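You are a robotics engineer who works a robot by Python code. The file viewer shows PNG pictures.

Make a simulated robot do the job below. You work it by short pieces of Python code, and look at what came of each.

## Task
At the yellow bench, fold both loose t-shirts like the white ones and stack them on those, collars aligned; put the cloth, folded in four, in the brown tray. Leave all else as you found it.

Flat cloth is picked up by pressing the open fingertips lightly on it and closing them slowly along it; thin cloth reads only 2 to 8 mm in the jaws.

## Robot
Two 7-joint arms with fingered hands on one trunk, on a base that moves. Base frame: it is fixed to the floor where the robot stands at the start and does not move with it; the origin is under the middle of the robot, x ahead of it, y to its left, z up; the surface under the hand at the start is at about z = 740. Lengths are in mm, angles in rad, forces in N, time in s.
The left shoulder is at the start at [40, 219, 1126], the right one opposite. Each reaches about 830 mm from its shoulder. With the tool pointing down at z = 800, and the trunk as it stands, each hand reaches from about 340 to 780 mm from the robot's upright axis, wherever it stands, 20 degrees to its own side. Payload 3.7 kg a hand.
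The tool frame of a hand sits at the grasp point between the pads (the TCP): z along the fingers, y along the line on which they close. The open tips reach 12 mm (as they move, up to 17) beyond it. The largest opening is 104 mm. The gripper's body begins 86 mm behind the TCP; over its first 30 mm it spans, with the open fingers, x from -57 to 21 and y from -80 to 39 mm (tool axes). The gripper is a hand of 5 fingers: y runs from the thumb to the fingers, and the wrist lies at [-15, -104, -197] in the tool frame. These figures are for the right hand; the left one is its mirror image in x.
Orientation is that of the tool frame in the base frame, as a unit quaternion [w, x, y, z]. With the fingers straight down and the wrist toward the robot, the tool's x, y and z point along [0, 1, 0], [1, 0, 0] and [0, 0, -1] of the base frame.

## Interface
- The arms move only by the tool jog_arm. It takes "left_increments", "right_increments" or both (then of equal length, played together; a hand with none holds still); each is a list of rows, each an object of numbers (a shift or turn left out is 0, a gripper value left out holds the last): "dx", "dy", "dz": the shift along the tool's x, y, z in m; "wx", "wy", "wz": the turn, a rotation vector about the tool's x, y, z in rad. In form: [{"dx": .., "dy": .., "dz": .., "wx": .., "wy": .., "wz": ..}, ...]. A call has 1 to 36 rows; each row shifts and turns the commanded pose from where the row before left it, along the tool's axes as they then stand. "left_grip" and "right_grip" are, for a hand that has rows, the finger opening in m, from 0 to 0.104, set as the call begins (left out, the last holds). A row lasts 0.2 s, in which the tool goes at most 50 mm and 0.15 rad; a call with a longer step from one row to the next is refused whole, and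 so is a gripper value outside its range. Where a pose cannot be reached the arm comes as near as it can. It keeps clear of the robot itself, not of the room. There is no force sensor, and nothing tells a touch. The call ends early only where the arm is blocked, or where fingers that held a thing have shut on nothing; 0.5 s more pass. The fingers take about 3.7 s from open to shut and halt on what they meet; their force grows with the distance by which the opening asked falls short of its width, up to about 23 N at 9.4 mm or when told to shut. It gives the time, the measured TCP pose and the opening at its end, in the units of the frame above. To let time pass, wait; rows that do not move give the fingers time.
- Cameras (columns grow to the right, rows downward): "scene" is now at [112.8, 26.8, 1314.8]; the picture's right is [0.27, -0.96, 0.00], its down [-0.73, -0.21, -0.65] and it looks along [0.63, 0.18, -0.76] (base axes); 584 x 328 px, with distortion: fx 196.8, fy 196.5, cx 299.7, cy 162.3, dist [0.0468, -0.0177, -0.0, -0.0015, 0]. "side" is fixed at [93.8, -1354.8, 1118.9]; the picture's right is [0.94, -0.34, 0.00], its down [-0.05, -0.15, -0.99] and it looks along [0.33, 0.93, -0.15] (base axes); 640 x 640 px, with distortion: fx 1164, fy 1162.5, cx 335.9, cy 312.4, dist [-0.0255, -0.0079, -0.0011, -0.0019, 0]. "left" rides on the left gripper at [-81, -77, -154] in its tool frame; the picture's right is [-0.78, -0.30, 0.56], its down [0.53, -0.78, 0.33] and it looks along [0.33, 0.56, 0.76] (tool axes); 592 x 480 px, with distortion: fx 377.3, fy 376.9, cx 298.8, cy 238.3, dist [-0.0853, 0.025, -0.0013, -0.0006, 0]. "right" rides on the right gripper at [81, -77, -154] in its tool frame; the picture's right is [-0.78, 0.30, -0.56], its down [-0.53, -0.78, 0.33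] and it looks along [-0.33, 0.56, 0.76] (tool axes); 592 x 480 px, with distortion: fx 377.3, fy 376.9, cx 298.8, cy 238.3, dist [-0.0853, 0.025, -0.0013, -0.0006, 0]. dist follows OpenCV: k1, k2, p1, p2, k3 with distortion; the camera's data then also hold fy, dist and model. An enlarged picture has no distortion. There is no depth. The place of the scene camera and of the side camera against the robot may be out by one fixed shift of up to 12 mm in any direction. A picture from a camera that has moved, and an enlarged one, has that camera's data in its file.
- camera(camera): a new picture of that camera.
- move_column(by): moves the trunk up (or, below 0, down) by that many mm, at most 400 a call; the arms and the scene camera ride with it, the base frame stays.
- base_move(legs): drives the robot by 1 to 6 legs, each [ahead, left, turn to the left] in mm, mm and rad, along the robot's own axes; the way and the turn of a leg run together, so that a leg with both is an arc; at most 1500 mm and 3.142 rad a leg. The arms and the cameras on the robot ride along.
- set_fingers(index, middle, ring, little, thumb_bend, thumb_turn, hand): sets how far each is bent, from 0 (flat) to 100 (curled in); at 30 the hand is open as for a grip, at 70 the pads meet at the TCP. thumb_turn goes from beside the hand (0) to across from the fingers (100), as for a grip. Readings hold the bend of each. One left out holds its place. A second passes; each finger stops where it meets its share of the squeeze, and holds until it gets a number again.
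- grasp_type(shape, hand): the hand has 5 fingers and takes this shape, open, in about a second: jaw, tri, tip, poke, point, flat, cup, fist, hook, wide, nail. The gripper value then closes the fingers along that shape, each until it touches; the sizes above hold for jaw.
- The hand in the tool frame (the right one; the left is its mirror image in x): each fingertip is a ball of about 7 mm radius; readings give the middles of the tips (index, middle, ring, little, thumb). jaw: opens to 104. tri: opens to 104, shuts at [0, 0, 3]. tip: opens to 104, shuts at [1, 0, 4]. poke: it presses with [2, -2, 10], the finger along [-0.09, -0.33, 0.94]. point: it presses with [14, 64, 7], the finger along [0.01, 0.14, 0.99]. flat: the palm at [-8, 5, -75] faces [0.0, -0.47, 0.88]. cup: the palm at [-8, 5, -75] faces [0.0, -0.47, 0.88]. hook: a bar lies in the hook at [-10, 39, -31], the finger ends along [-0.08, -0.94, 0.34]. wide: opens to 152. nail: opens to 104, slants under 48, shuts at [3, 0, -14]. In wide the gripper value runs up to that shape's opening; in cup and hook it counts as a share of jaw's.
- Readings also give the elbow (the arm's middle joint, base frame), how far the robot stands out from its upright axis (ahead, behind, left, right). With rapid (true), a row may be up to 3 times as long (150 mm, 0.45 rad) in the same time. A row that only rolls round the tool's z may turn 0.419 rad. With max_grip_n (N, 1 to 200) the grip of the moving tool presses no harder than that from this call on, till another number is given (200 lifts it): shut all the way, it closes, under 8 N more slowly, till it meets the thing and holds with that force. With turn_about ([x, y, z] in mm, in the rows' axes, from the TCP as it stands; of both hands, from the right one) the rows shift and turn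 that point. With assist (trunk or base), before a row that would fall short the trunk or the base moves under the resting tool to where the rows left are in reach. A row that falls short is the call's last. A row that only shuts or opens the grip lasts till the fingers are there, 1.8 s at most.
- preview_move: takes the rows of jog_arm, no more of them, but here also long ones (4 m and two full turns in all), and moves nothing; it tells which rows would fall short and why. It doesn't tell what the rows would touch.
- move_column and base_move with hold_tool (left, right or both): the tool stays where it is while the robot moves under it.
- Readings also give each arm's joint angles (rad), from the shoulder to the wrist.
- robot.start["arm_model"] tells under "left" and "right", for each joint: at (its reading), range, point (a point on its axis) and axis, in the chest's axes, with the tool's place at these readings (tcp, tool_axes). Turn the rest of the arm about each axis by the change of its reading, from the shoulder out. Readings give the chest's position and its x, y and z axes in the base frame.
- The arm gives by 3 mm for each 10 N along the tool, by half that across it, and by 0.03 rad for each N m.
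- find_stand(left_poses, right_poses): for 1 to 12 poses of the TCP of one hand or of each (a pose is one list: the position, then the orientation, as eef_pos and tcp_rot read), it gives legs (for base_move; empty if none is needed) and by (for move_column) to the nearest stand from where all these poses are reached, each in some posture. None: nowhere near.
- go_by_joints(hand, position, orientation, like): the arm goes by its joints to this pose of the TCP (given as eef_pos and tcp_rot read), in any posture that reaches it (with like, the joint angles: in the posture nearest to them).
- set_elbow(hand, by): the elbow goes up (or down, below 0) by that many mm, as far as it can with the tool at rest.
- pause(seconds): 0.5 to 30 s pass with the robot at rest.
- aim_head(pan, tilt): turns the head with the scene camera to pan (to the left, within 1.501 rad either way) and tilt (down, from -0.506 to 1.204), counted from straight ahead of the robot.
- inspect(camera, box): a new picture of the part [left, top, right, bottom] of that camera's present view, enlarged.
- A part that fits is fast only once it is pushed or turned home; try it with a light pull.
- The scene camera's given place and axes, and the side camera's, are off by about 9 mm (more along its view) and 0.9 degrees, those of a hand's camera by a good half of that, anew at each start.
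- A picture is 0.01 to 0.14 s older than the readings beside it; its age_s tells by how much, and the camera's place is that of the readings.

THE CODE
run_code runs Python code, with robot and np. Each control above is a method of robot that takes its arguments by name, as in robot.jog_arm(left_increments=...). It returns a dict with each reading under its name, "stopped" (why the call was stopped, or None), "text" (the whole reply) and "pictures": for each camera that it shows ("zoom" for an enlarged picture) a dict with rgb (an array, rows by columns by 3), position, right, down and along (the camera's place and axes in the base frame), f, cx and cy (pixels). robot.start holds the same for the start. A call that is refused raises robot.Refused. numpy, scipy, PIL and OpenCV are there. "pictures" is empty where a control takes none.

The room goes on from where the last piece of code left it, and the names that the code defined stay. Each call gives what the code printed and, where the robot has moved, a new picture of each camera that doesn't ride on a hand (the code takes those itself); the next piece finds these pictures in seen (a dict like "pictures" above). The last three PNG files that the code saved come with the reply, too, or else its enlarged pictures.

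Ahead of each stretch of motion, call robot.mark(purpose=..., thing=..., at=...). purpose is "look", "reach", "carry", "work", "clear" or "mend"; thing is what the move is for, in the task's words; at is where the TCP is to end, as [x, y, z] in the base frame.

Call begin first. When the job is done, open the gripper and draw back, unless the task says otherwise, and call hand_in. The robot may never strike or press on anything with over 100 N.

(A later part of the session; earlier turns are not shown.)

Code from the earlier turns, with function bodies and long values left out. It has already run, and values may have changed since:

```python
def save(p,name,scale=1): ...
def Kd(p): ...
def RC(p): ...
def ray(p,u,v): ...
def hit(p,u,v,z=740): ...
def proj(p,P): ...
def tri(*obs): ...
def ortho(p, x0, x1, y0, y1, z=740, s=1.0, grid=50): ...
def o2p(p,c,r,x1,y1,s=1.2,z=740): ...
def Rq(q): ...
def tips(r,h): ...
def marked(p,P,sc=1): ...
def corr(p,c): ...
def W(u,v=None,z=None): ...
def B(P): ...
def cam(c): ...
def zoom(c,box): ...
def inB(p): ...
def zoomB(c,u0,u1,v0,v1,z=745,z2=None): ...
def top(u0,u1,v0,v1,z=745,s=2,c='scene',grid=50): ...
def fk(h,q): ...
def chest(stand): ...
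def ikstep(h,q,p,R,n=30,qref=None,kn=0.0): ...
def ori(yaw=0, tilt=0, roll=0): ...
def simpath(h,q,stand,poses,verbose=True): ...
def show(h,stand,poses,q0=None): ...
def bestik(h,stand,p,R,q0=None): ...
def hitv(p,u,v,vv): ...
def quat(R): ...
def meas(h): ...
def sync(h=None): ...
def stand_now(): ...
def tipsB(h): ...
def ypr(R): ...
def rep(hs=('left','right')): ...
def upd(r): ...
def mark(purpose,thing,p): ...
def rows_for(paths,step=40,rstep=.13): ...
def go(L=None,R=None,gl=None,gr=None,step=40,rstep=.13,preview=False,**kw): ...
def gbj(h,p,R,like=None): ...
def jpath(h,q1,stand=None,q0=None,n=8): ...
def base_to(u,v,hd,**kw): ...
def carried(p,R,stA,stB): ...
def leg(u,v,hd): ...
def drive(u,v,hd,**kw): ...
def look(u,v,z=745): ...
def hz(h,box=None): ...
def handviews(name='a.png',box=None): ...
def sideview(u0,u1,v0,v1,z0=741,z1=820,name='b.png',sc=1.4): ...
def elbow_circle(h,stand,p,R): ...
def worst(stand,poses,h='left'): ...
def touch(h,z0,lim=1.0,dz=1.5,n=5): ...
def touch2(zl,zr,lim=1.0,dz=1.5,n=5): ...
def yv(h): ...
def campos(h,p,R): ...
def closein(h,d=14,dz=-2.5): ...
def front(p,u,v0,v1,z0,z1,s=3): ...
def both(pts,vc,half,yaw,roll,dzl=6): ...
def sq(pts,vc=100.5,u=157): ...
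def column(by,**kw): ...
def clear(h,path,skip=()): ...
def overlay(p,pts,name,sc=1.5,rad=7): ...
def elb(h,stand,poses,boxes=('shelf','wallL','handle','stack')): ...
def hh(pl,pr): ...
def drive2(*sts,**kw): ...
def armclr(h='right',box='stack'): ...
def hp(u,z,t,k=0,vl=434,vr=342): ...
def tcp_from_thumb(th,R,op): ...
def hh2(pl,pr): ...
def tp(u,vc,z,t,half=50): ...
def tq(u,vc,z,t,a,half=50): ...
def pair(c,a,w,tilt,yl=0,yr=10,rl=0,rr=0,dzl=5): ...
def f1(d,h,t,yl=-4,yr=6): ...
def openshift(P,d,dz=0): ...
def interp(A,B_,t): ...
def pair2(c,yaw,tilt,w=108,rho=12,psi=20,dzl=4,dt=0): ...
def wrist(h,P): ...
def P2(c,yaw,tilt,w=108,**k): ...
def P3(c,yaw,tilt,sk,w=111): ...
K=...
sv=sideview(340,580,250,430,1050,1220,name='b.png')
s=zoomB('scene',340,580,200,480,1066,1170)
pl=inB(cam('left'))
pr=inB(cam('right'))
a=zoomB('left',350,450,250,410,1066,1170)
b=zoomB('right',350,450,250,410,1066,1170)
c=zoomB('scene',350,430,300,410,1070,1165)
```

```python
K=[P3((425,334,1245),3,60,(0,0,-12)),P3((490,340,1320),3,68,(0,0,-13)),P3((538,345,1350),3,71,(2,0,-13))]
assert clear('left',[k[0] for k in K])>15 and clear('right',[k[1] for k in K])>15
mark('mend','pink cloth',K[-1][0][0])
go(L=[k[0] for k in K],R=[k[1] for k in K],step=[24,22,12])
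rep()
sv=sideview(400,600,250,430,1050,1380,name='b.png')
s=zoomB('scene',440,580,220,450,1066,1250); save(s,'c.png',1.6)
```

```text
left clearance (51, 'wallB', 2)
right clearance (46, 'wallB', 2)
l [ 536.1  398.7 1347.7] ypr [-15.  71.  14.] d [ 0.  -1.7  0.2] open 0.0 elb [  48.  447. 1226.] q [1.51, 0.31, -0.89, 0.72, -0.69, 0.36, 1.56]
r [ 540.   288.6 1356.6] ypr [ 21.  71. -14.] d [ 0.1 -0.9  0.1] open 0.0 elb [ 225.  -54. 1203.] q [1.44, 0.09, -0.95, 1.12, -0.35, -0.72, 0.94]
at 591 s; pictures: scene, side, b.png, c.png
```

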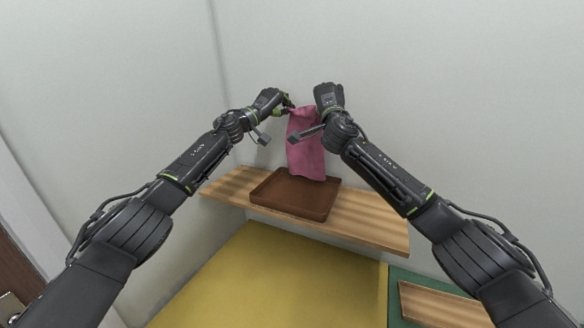

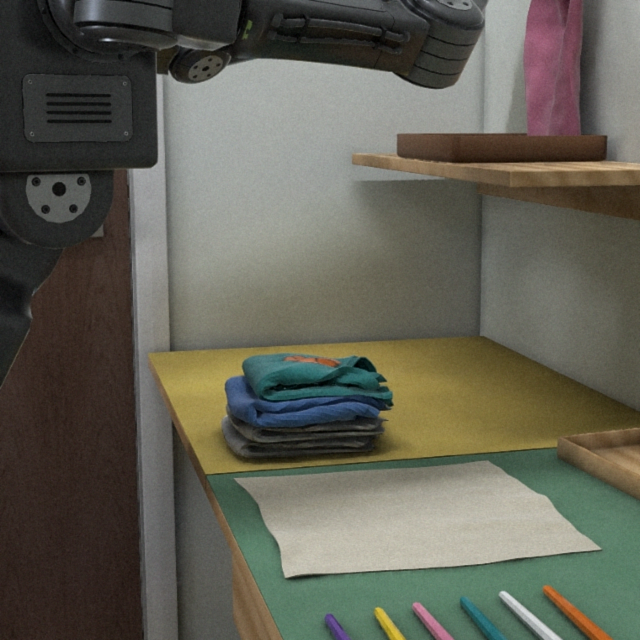

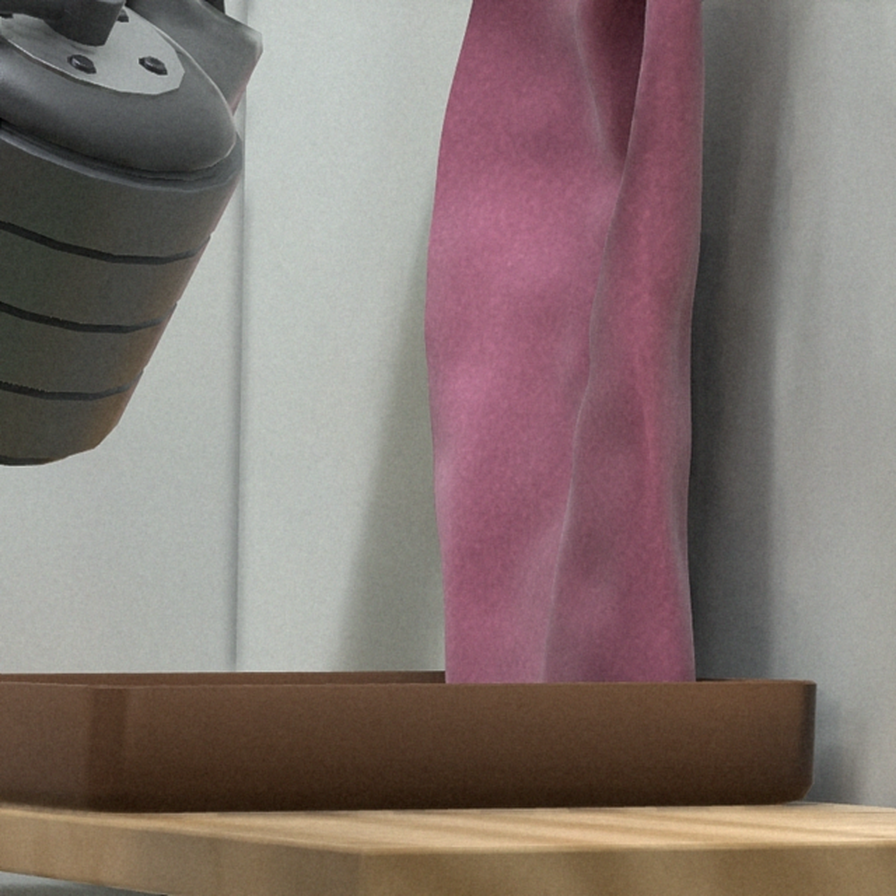

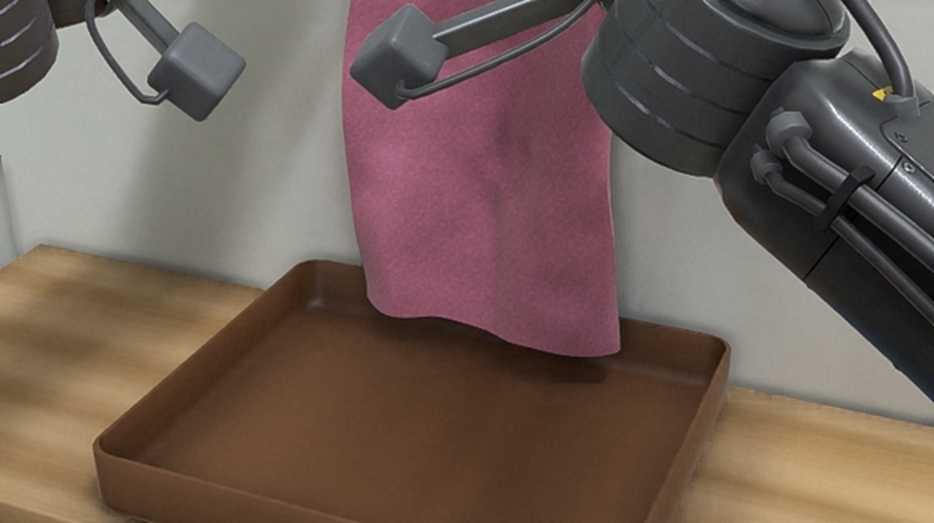

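```python
print(tri((s,370/1.6,303/1.6),(sv,447/1.4,735/1.4)), tri((s,620/1.6,349/1.6),(sv,695/1.4,735/1.4)))
K=[P3((538,345,1331),3,70,(1,0,-14)),P3((510,344,1328),3,69,(1,0,-14)),P3((478,342,1323),3,67,(1,0,-14))]
mark('work','pink cloth',[345,385,1175])
go(L=[k[0] for k in K],R=[k[1] for k in K],step=[8,12,12])
rep()
sv=sideview(400,600,250,430,1050,1380,name='b.png')
s=zoomB('scene',440,580,220,450,1066,1250); save(s,'c.png',1.6)
```

```text
(array([ 548.3,  419.6, 1081.9]), [np.float64(4.731906469174748), np.float64(4.731906469174431)]) (array([ 559.8,  272.1, 1082.2]), [np.float64(0.9920781080662474), np.float64(0.9920781080666213)])
l [ 474.7  396.3 1320.5] ypr [-16.  67.  13.] d [-0.9 -1.2  0.5] open 0.0 elb [ -16.  519. 1225.] q [1.51, 0.62, -1.2, 1.21, -0.66, 0.11, 1.86]
r [ 480.4  285.4 1329.2] ypr [ 22.  67. -13.] d [ 0.  -1.2 -0.8] open 0.0 elb [ 226.  -71. 1175.] q [1.35, 0.14, -0.96, 1.43, -0.28, -0.96, 0.87]
at 594 s; pictures: scene, side, b.png, c.png
```

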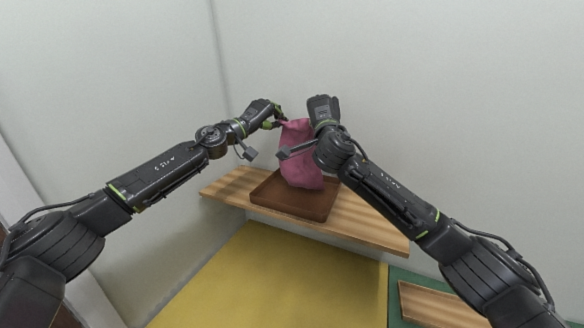

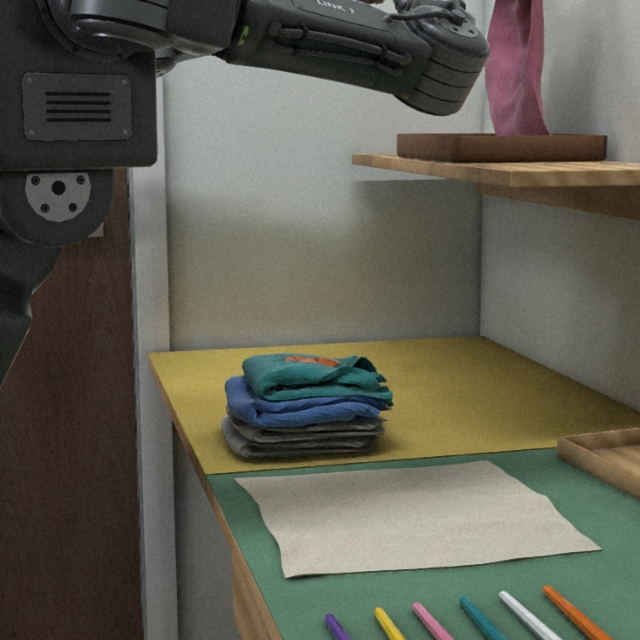

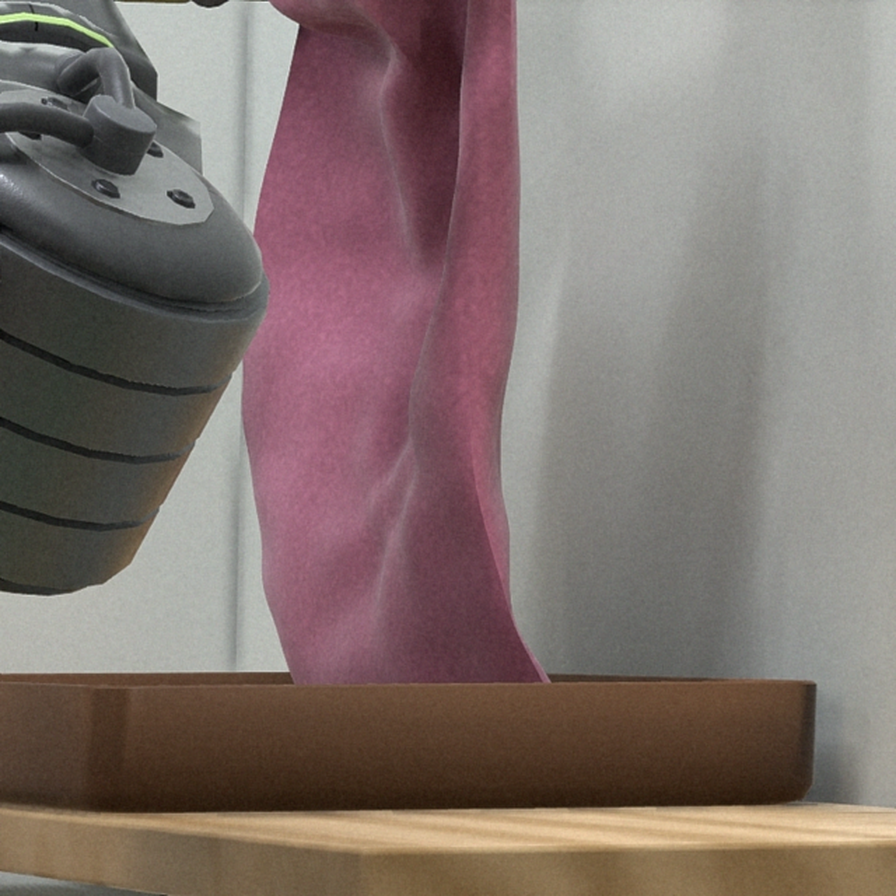

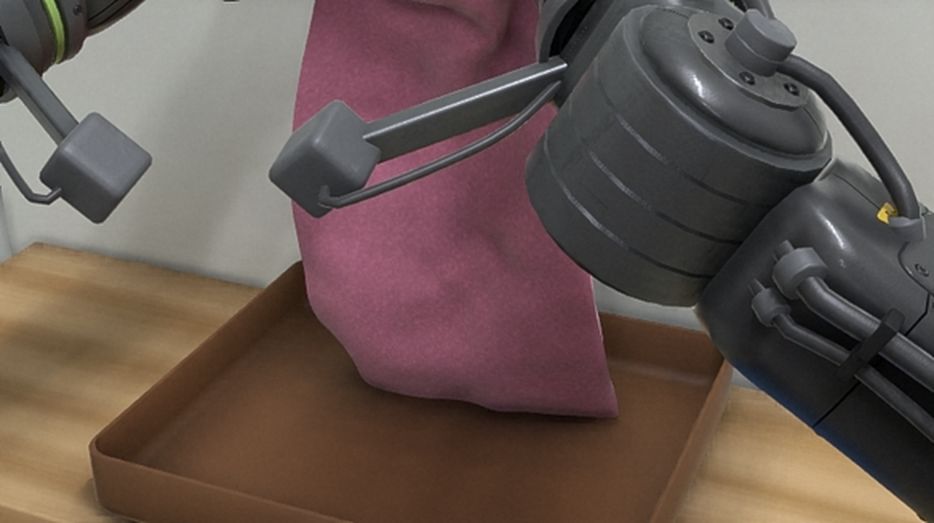

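```python
for x,y in [(617,417),(500,408),(440,398),(370,386),(310,310)]: print(np.round(hit(s,x/1.6,y/1.6,1070)),np.round(hit(s,x/1.6,y/1.6,1080)))
for x,y in [(550,682),(510,600),(500,450),(519,250),(514,20)]: print('R',np.round(hitv(sv,x/1.4,y/1.4,270)))
for x,y in [(297,682),(263,580),(243,410),(262,200),(298,30)]: print('L',np.round(hitv(sv,x/1.4,y/1.4,408)))
```

```text
[ 515.  261. 1070.] [ 500.  257. 1080.]
[ 500.  319. 1070.] [ 485.  313. 1080.]
[ 496.  351. 1070.] [ 482.  345. 1080.]
[ 493.  390. 1070.] [ 479.  383. 1080.]
[ 554.  460. 1070.] [ 538.  450. 1080.]
R [ 512.  270. 1097.]
R [ 498.  270. 1120.]
R [ 494.  270. 1163.]
R [ 498.  270. 1219.]
R [ 495.  270. 1283.]
L [ 489.  408. 1095.]
L [ 477.  408. 1127.]
L [ 469.  408. 1179.]
L [ 474.  408. 1242.]
L [ 484.  408. 1293.]
at 594 s; pictures: none, as the robot has not moved
```

```python
K=[P3((455,341,1287),3,64,(1,0,-14)),P3((425,339,1248),3,60,(1,0,-13))]
go(L=[k[0] for k in K],R=[k[1] for k in K],step=12)
rep()
sv=sideview(380,600,250,430,1050,1300,name='b.png')
s=zoomB('scene',400,580,220,450,1066,1230); save(s,'c.png',1.6)
pl=inB(cam('left')); pr=inB(cam('right'))
save(np.hstack([pl['rgb'],pr['rgb']]),'a.png',1.3)
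```

```text
l [ 421.9  393.6 1245. ] ypr [-17.  60.  10.] d [-0.7 -0.8 -0.5] open 0.0 elb [ -70.  554. 1229.] q [1.54, 0.83, -1.45, 1.52, -0.58, -0.04, 1.94]
r [ 426.4  282.6 1254.6] ypr [ 23.  60. -10.] d [-1.  -1.   0.1] open 0.0 elb [ 215.  -80. 1127.] q [1.19, 0.16, -0.98, 1.66, -0.3, -1.17, 0.88]
at 596 s; pictures: scene, side, b.png, c.png, a.png
```

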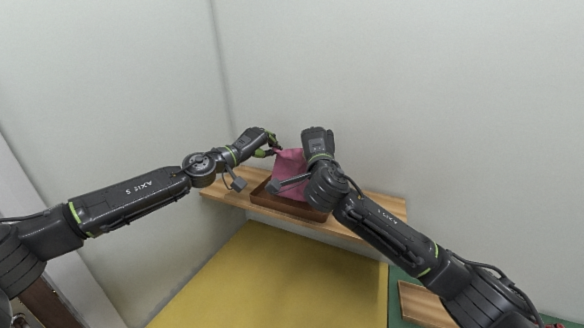

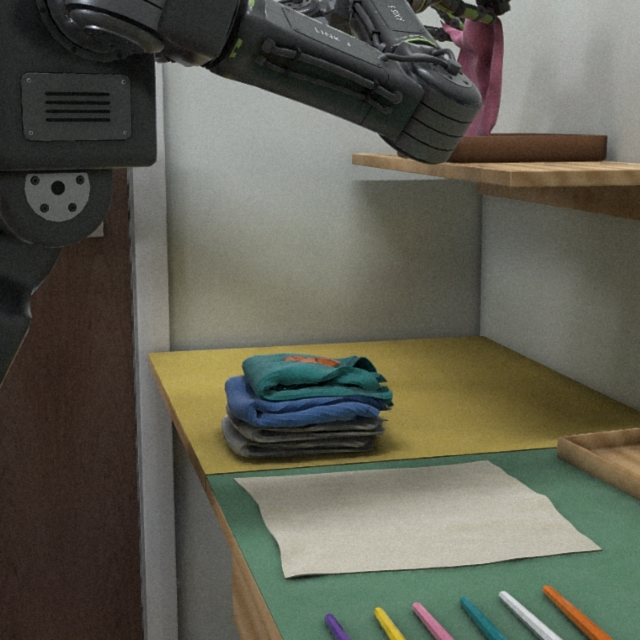

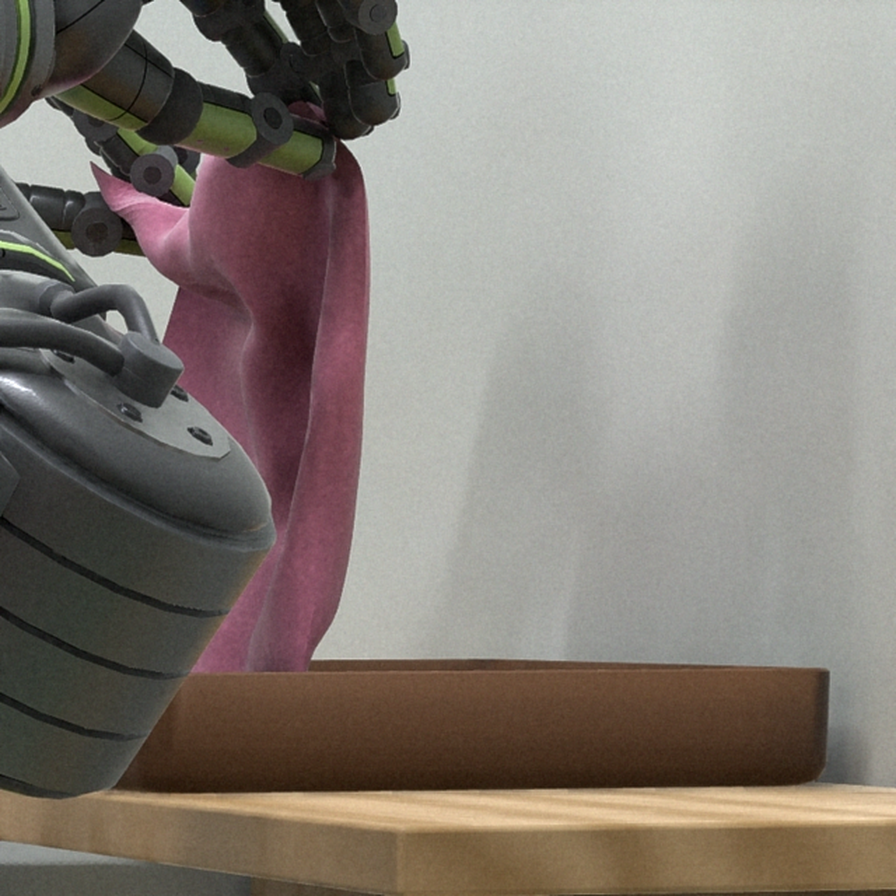

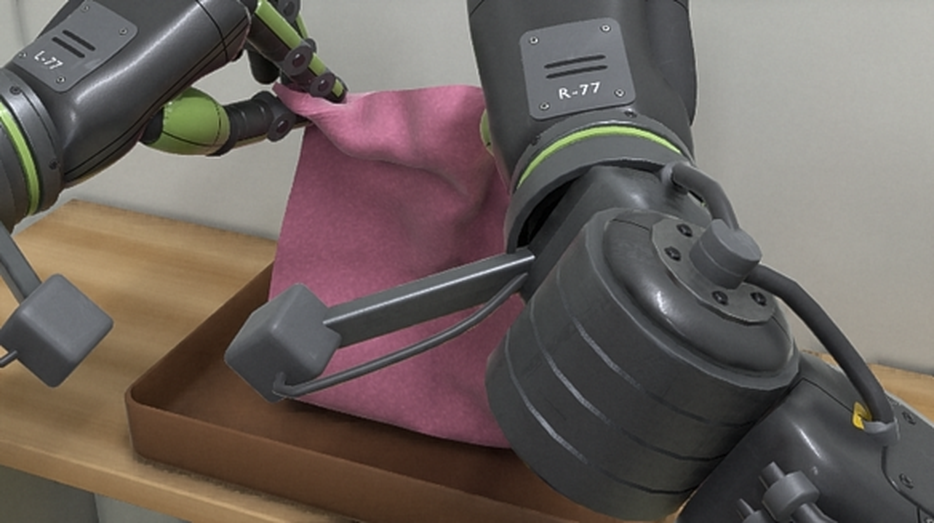

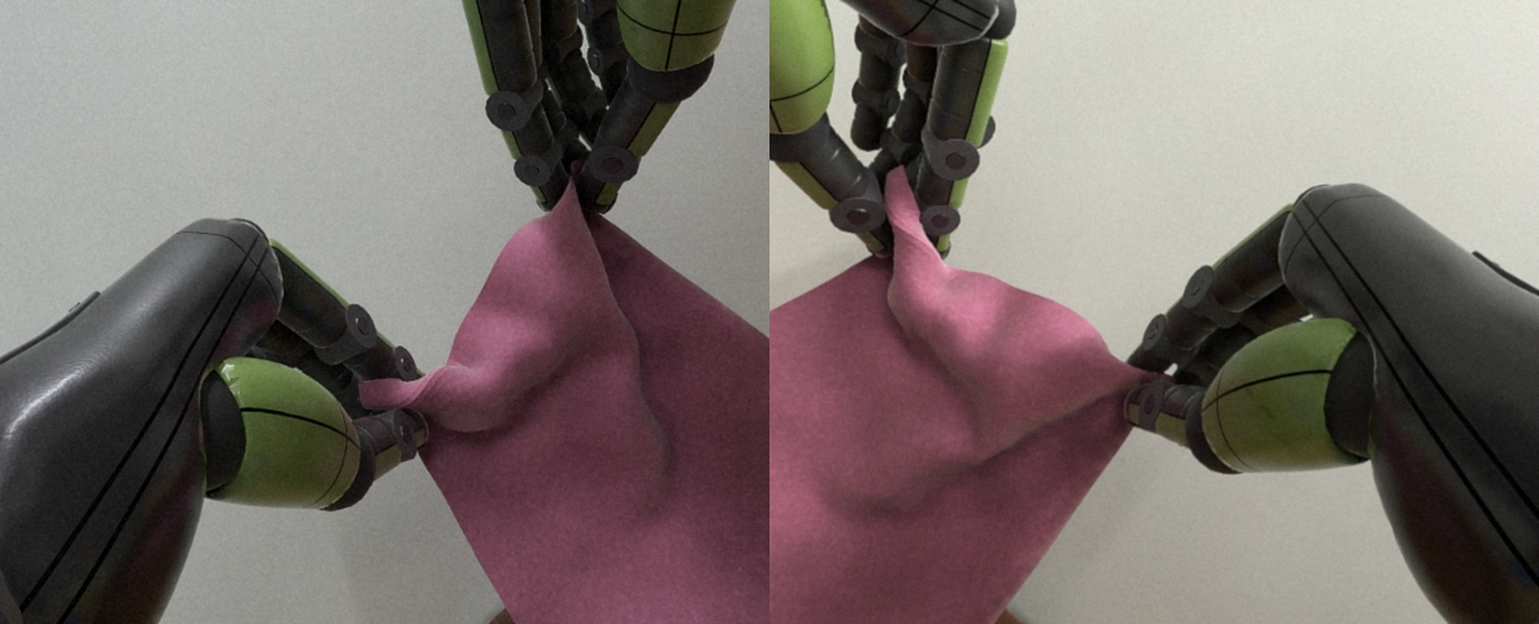

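```python
for x,y in [(300,402),(400,428),(505,447)]: print(np.round(hit(s,x/1.6,y/1.6,1076)))
K=[P3((388,337,1218),3,54,(1,0,-12)),P3((356,335,1190),3,46,(1,0,-11))]
assert clear('left',[k[0] for k in K])>15 and clear('right',[k[1] for k in K])>15
print(worst(stand_now(),[k[0] for k in K]))
go(L=[k[0] for k in K],R=[k[1] for k in K],step=14,preview=True)
go(L=[k[0] for k in K],R=[k[1] for k in K],step=14)
rep()
sv=sideview(330,560,250,430,1050,1230,name='b.png')
s=zoomB('scene',340,580,220,450,1066,1190); save(s,'c.png',1.6)
pl=inB(cam('left')); pr=inB(cam('right'))
save(np.hstack([pl['rgb'],pr['rgb']]),'a.png',1.3)
```

```text
[ 412.  403. 1076.]
[ 411.  347. 1076.]
[ 417.  294. 1076.]
left clearance (113, 'tray', 1)
right clearance (116, 'tray', 1)
[(569, 441), (577, 418)]
8 rows: every row is in reach
l [ 352.2  389.8 1188.8] ypr [-19.  47.   5.] d [-1.4 -0.6  0.3] open 0.0 elb [-122.  570. 1290.] q [1.92, 0.97, -1.98, 1.78, -0.31, -0.12, 1.96]
r [ 357.5  278.5 1195.6] ypr [25. 47. -6.] d [-0.9 -1.1  0.1] open 0.0 elb [ 201.  -69. 1099.] q [1.1, 0.11, -0.98, 1.85, -0.18, -1.46, 0.86]
at 598 s; pictures: scene, side, b.png, c.png, a.png
```

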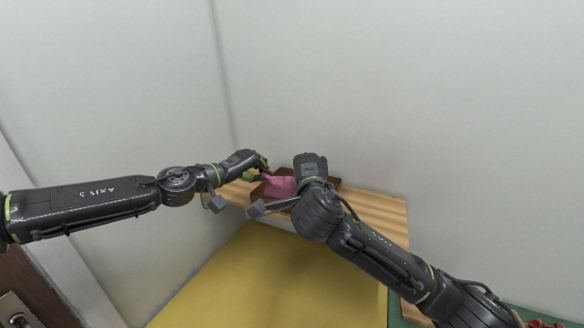

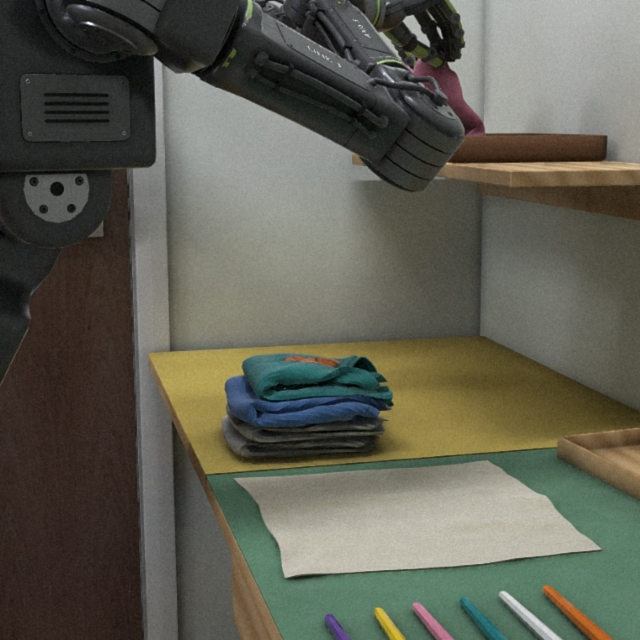

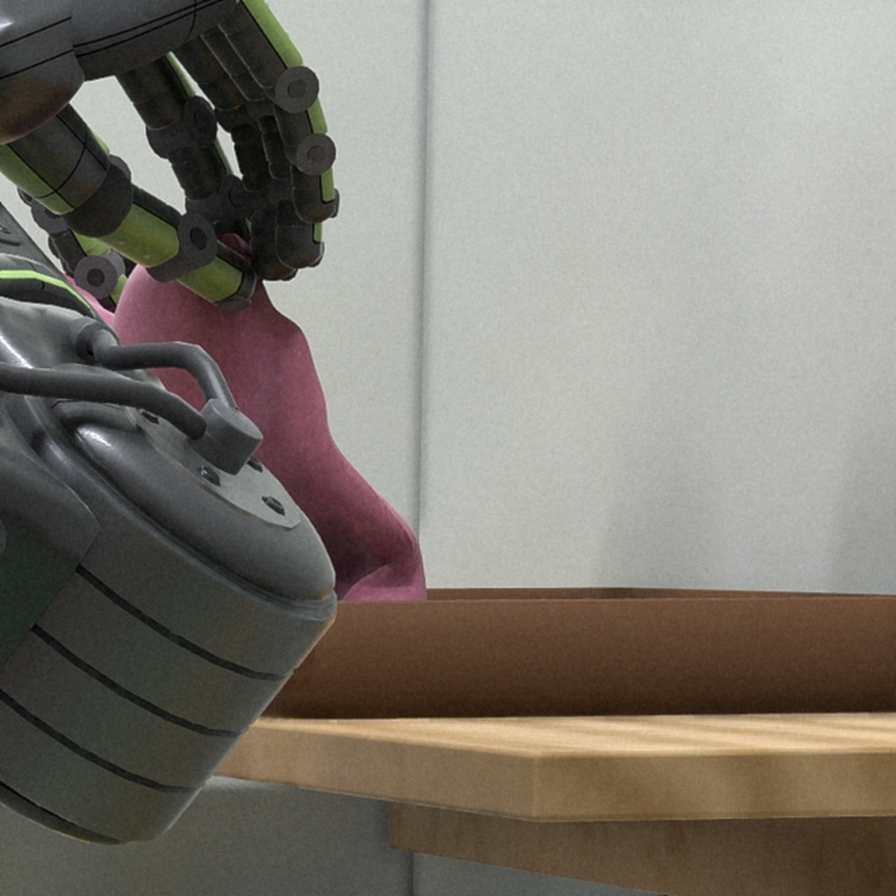

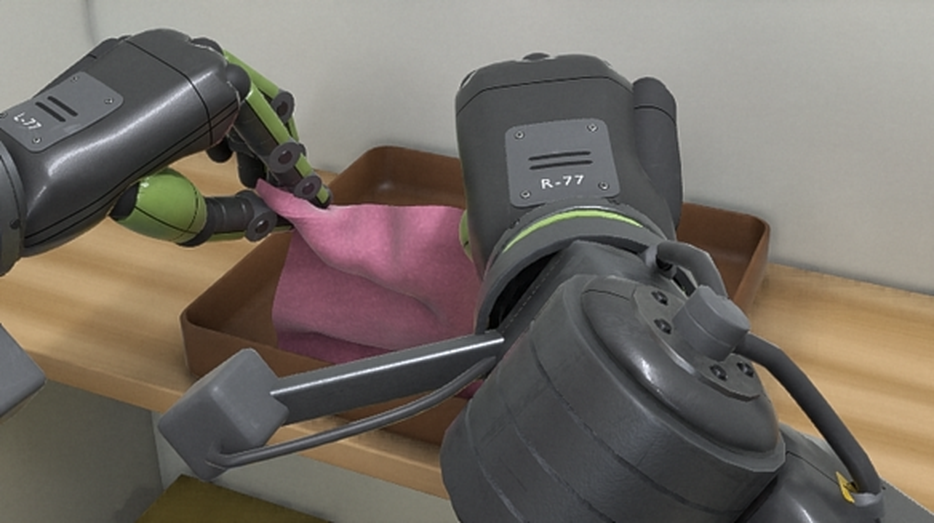

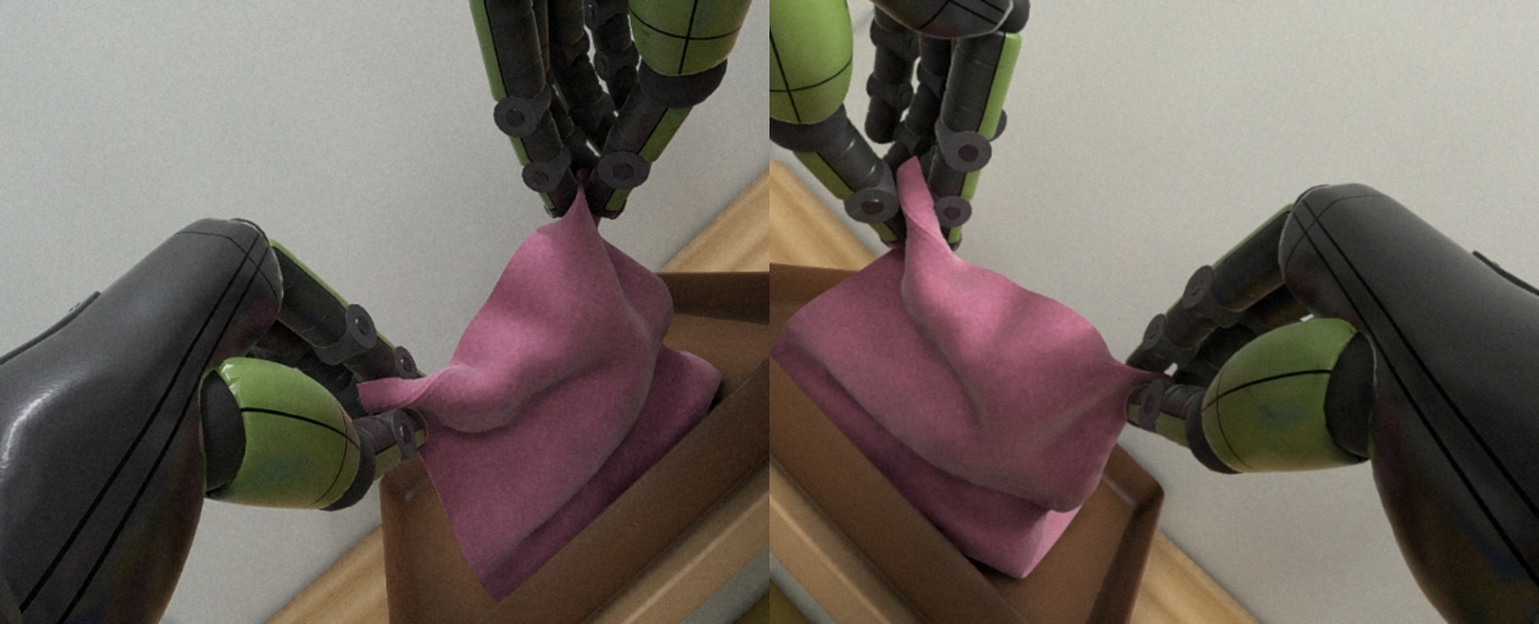

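```python
K=[P3((398,337,1243),3,56,(1,0,-12)),P3((440,340,1266),3,60,(1,0,-13)),P3((492,343,1268),3,62,(1,0,-13))]
assert clear('left',[k[0] for k in K])>15 and clear('right',[k[1] for k in K])>15
mark('mend','pink cloth',K[-1][0][0])
go(L=[k[0] for k in K],R=[k[1] for k in K],step=[18,14,12])
rep()
sv=sideview(400,600,250,430,1050,1300,name='b.png')
s=zoomB('scene',420,580,220,450,1066,1230); save(s,'c.png',1.6)
```

```text
left clearance (90, 'wallB', 2)
right clearance (84, 'wallB', 2)
l [ 489.5  396.9 1265.9] ypr [-17.  62.  11.] d [-0.1 -1.5  0.4] open 0.0 elb [  -9.  511. 1211.] q [1.47, 0.59, -1.23, 1.14, -0.66, 0.15, 1.87]
r [ 493.8  286.9 1274.3] ypr [ 23.  62. -11.] d [-0.6 -0.7 -0.2] open 0.0 elb [ 222.  -72. 1153.] q [1.28, 0.14, -0.96, 1.4, -0.27, -0.95, 0.9]
at 602 s; pictures: scene, side, b.png, c.png
```

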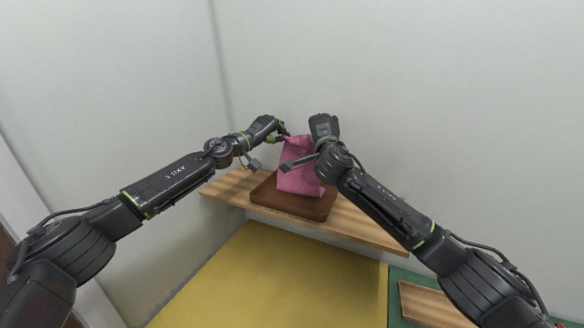

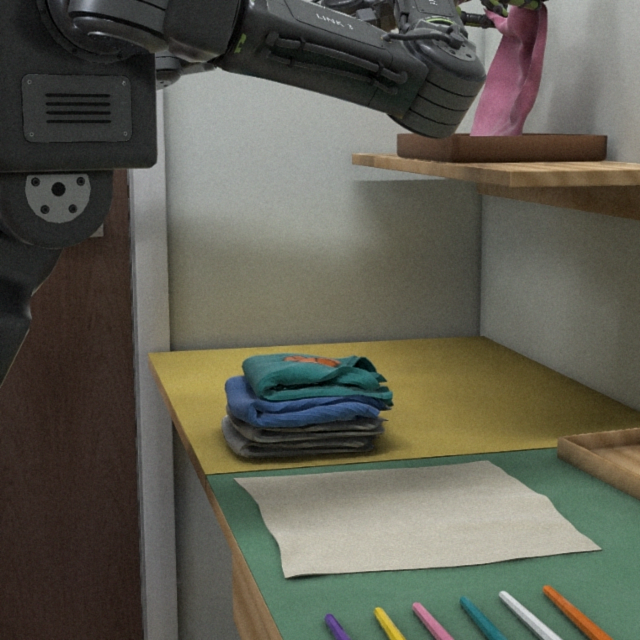

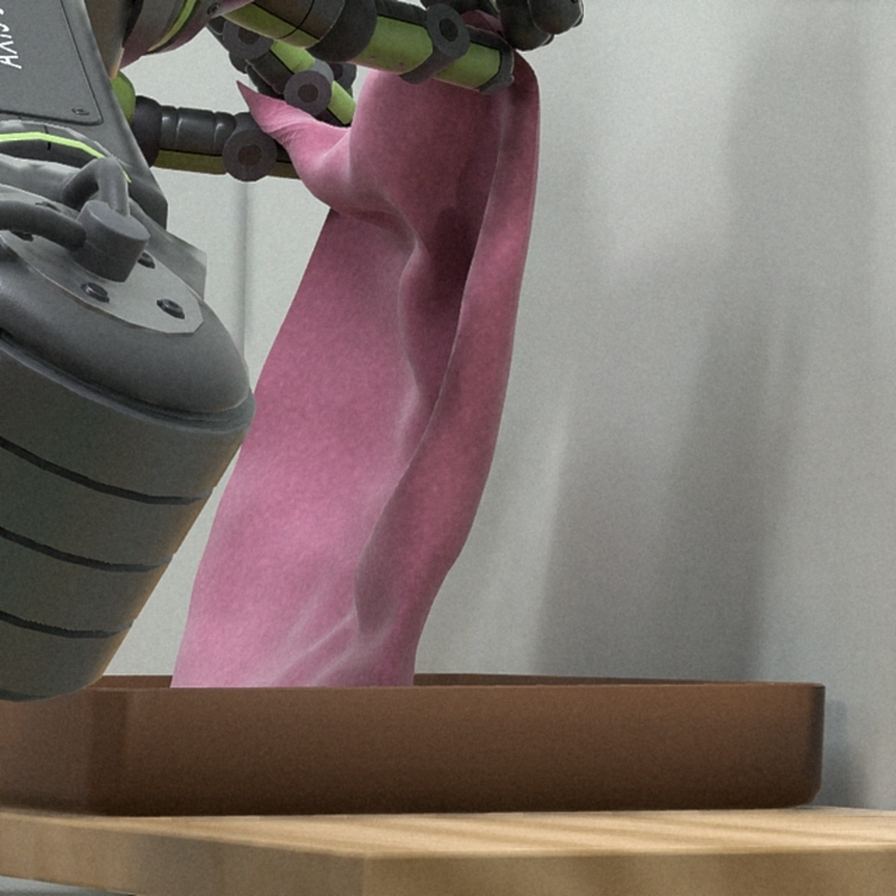

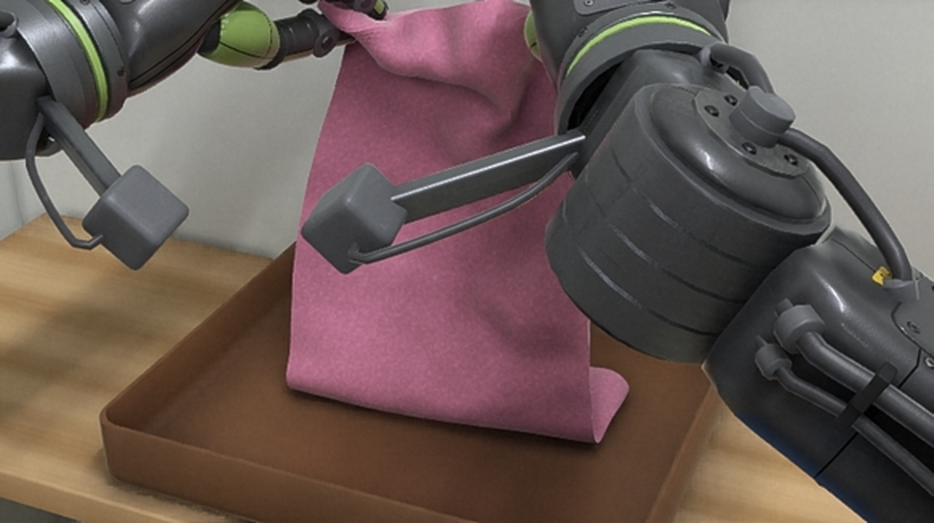

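```python
for x,y in [(288,386),(440,418),(597,443),(628,385),(610,368)]: print((x,y),[np.round(hit(s,x/1.6,y/1.6,z)).tolist() for z in (1070,1078,1086)])
for x,y in [(412,685),(460,555),(515,330)]: print('R',np.round(hitv(sv,x/1.4,y/1.4,268)))
for x,y in [(173,687),(245,420)]: print('L',np.round(hitv(sv,x/1.4,y/1.4,405)))
z=zoomB('scene',440,550,240,300,1066,1100); save(z,'a.png',1.3)
```

```text
(288, 386) [[449.0, 421.0, 1070.0], [439.0, 415.0, 1078.0], [428.0, 408.0, 1086.0]]
(440, 418) [[453.0, 338.0, 1070.0], [442.0, 333.0, 1078.0], [432.0, 328.0, 1086.0]]
(597, 443) [[463.0, 260.0, 1070.0], [452.0, 257.0, 1078.0], [441.0, 253.0, 1086.0]]
(628, 385) [[517.0, 261.0, 1070.0], [505.0, 257.0, 1078.0], [493.0, 254.0, 1086.0]]
(610, 368) [[528.0, 274.0, 1070.0], [516.0, 271.0, 1078.0], [504.0, 267.0, 1086.0]]
R [ 467.  268. 1097.]
R [ 480.  268. 1133.]
R [ 495.  268. 1196.]
L [ 446.  405. 1095.]
L [ 468.  405. 1175.]
at 602 s; pictures: a.png
```

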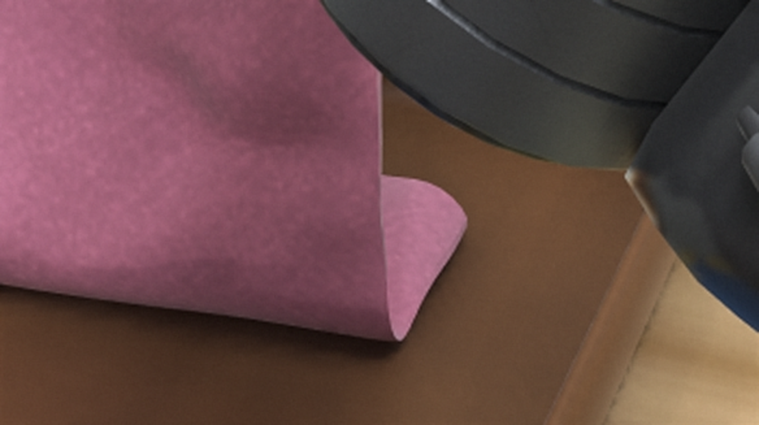

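```python
K=[P3((525,345,1322),2,68,(3,0,-13)),P3((541,345,1342),1,71,(5,0,-13))]
print(worst(stand_now(),[k[0] for k in K]))
mark('mend','pink cloth',K[-1][0][0])
go(L=[k[0] for k in K],R=[k[1] for k in K],step=[18,9])
rep()
sv=sideview(400,600,250,430,1050,1380,name='b.png')
s=zoomB('scene',440,580,220,450,1066,1250); save(s,'c.png',1.6)
```

```text
[(478, 576), (445, 598)]
l [ 543.   399.2 1339.9] ypr [-17.  71.  14.] d [ 0.5 -1.2  0.4] open 0.0 elb [  57.  433. 1231.] q [1.52, 0.25, -0.83, 0.58, -0.62, 0.48, 1.44]
r [ 539.1  288.6 1348.1] ypr [ 19.  70. -14.] d [-0.4 -1.  -0.4] open 0.0 elb [ 224.  -51. 1199.] q [1.42, 0.08, -0.95, 1.13, -0.39, -0.76, 0.95]
at 605 s; pictures: scene, side, b.png, c.png
```

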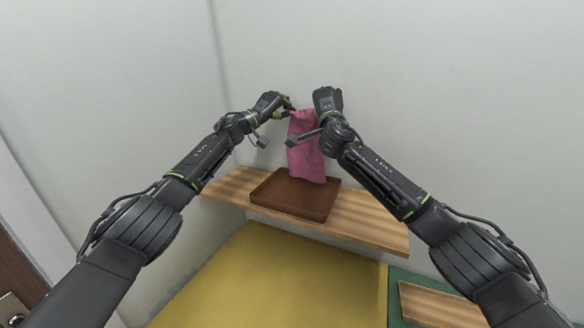

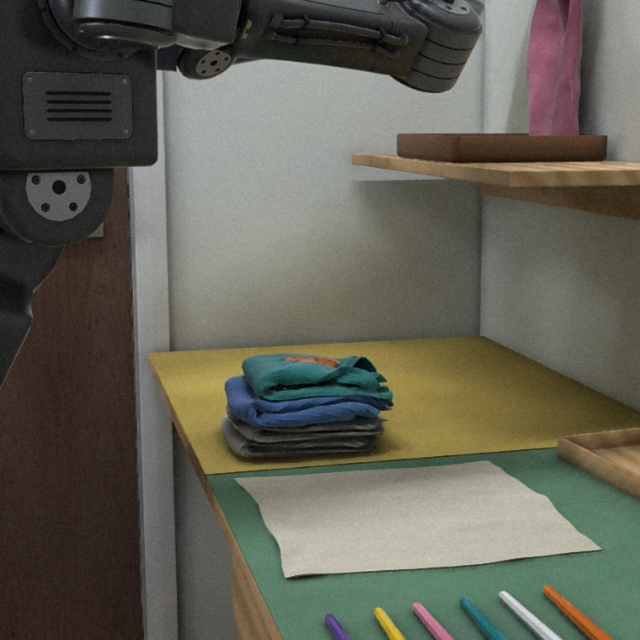

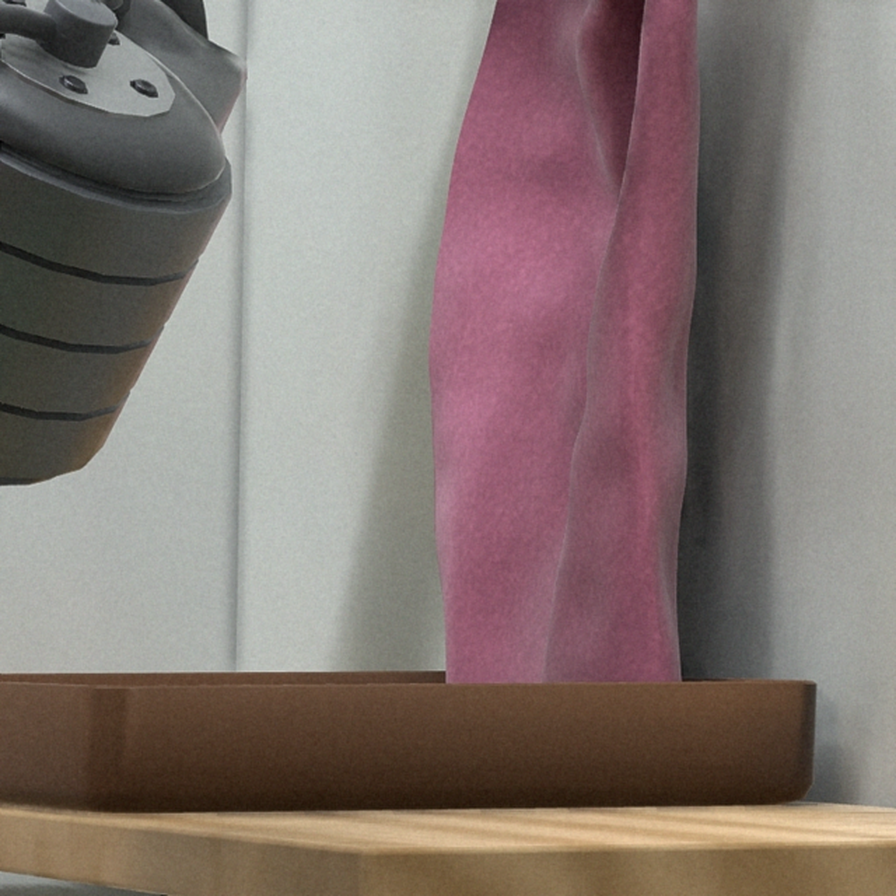

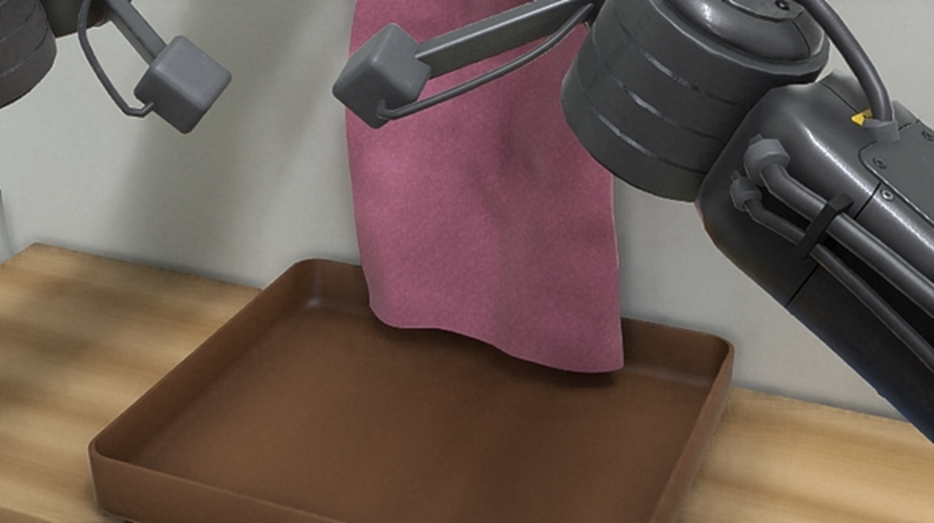

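```python
K=[P3((539,345,1331),1,70,(5,0,-13)),P3((524,345,1317),1,68,(4,0,-13)),P3((500,344,1296),1,65,(4,0,-13))]
mark('work','pink cloth',[325,395,1170])
go(L=[k[0] for k in K],R=[k[1] for k in K],step=[7,9,11])
rep()
sv=sideview(400,600,250,430,1050,1380,name='b.png')
s=zoomB('scene',440,580,220,450,1066,1250); save(s,'c.png',1.6)
```

```text
l [ 500.   399.  1293.9] ypr [-18.  65.  12.] d [-1.  -0.5  0.4] open 0.0 elb [   8.  495. 1206.] q [1.44, 0.51, -1.07, 1.02, -0.66, 0.27, 1.74]
r [ 498.   287.8 1302.3] ypr [ 20.  65. -12.] d [-1.  -0.7 -0.2] open 0.0 elb [ 221.  -61. 1165.] q [1.31, 0.11, -0.95, 1.35, -0.33, -0.95, 0.9]
at 607 s; pictures: scene, side, b.png, c.png
```

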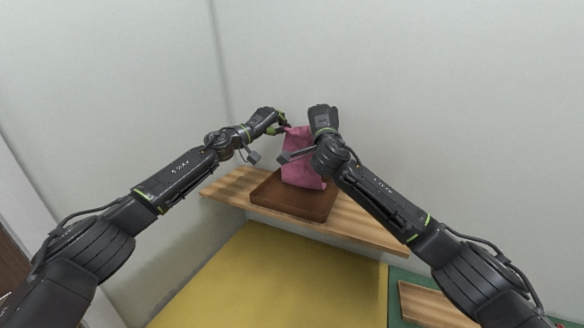

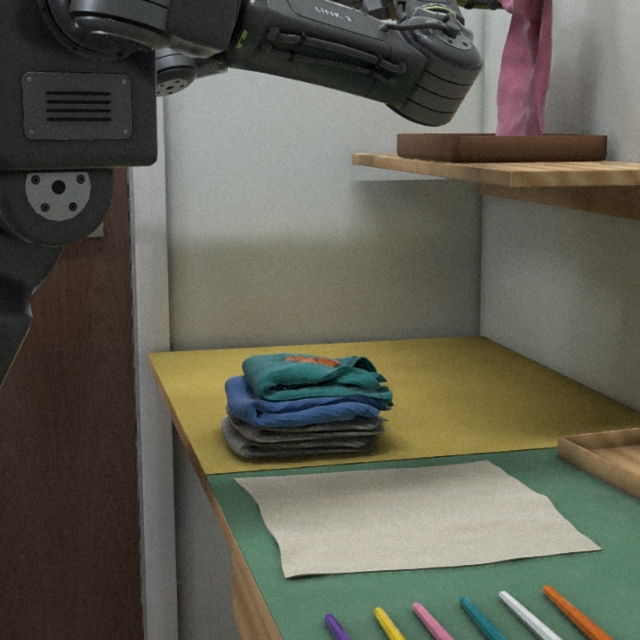

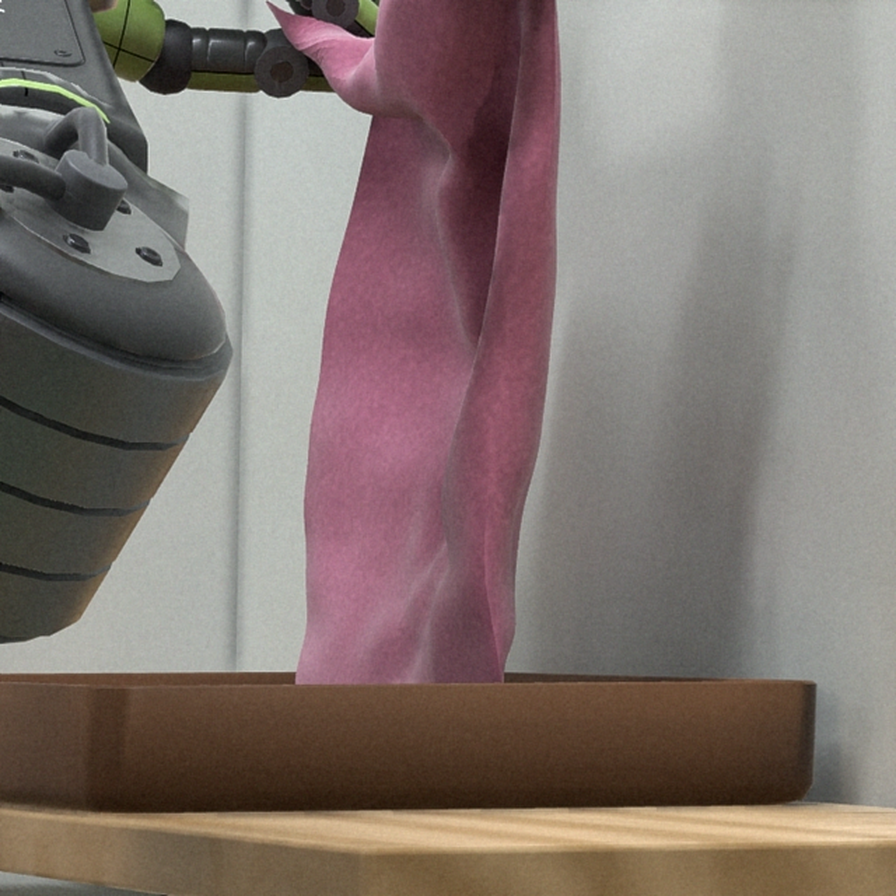

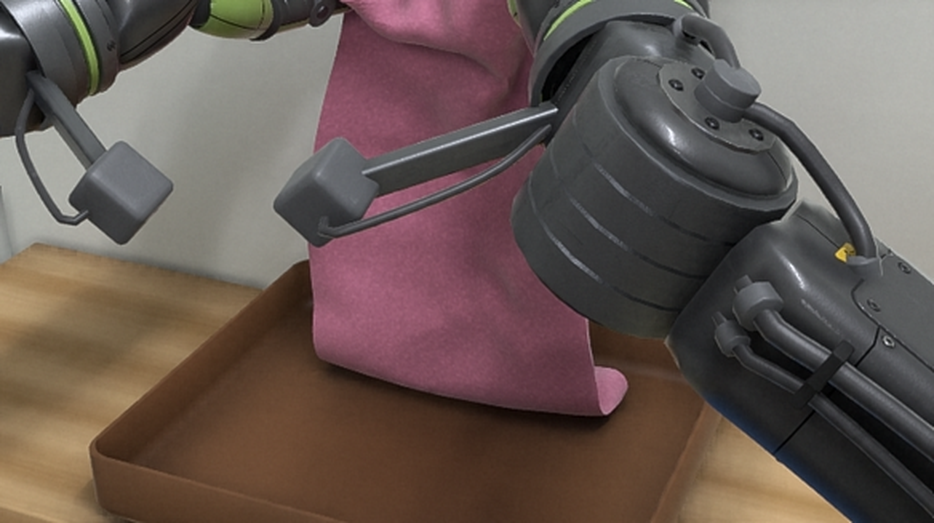

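```python
print(hit(s,627/1.6,383/1.6,1072),hit(s,603/1.6,415/1.6,1075),hit(s,317/1.6,357/1.6,1075))
K=[P3((440,342,1262),1,60,(4,0,-12)),P3((385,340,1216),1,52,(3,0,-11)),P3((332,338,1170),1,42,(2,0,-9))]
assert clear('left',[k[0] for k in K])>15 and clear('right',[k[1] for k in K])>15
print(worst(stand_now(),[k[0] for k in K]))
go(L=[k[0] for k in K],R=[k[1] for k in K],step=14,preview=True)
go(L=[k[0] for k in K],R=[k[1] for k in K],step=14)
rep()
sv=sideview(310,560,250,430,1050,1230,name='b.png')
s=zoomB('scene',320,580,220,450,1066,1190); save(s,'c.png',1.6)
pl=inB(cam('left')); pr=inB(cam('right'))
save(np.hstack([pl['rgb'],pr['rgb']]),'a.png',1.3)
```

```text
[ 546.   264.5 1072. ] [ 507.5  265.8 1075. ] [ 502.2  426.7 1075. ]
left clearance (92, 'wallB', 0)
right clearance (94, 'wallB', 0)
[(546, 498), (569, 449), (582, 410)]
17 rows: every row is in reach
l [ 330.6  393.2 1169.4] ypr [-21.  44.   4.] d [-1.5 -0.3 -0.1] open 0.0 elb [-137.  573. 1296.] q [1.98, 1.01, -2.07, 1.81, -0.42, -0.05, 2.1]
r [ 330.9  281.  1174.5] ypr [23. 43. -4.] d [-1.1 -1.5  0. ] open 0.0 elb [ 189.  -54. 1085.] q [1.06, 0.06, -0.99, 1.88, -0.22, -1.58, 0.88]
at 612 s; pictures: scene, side, b.png, c.png, a.png
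```

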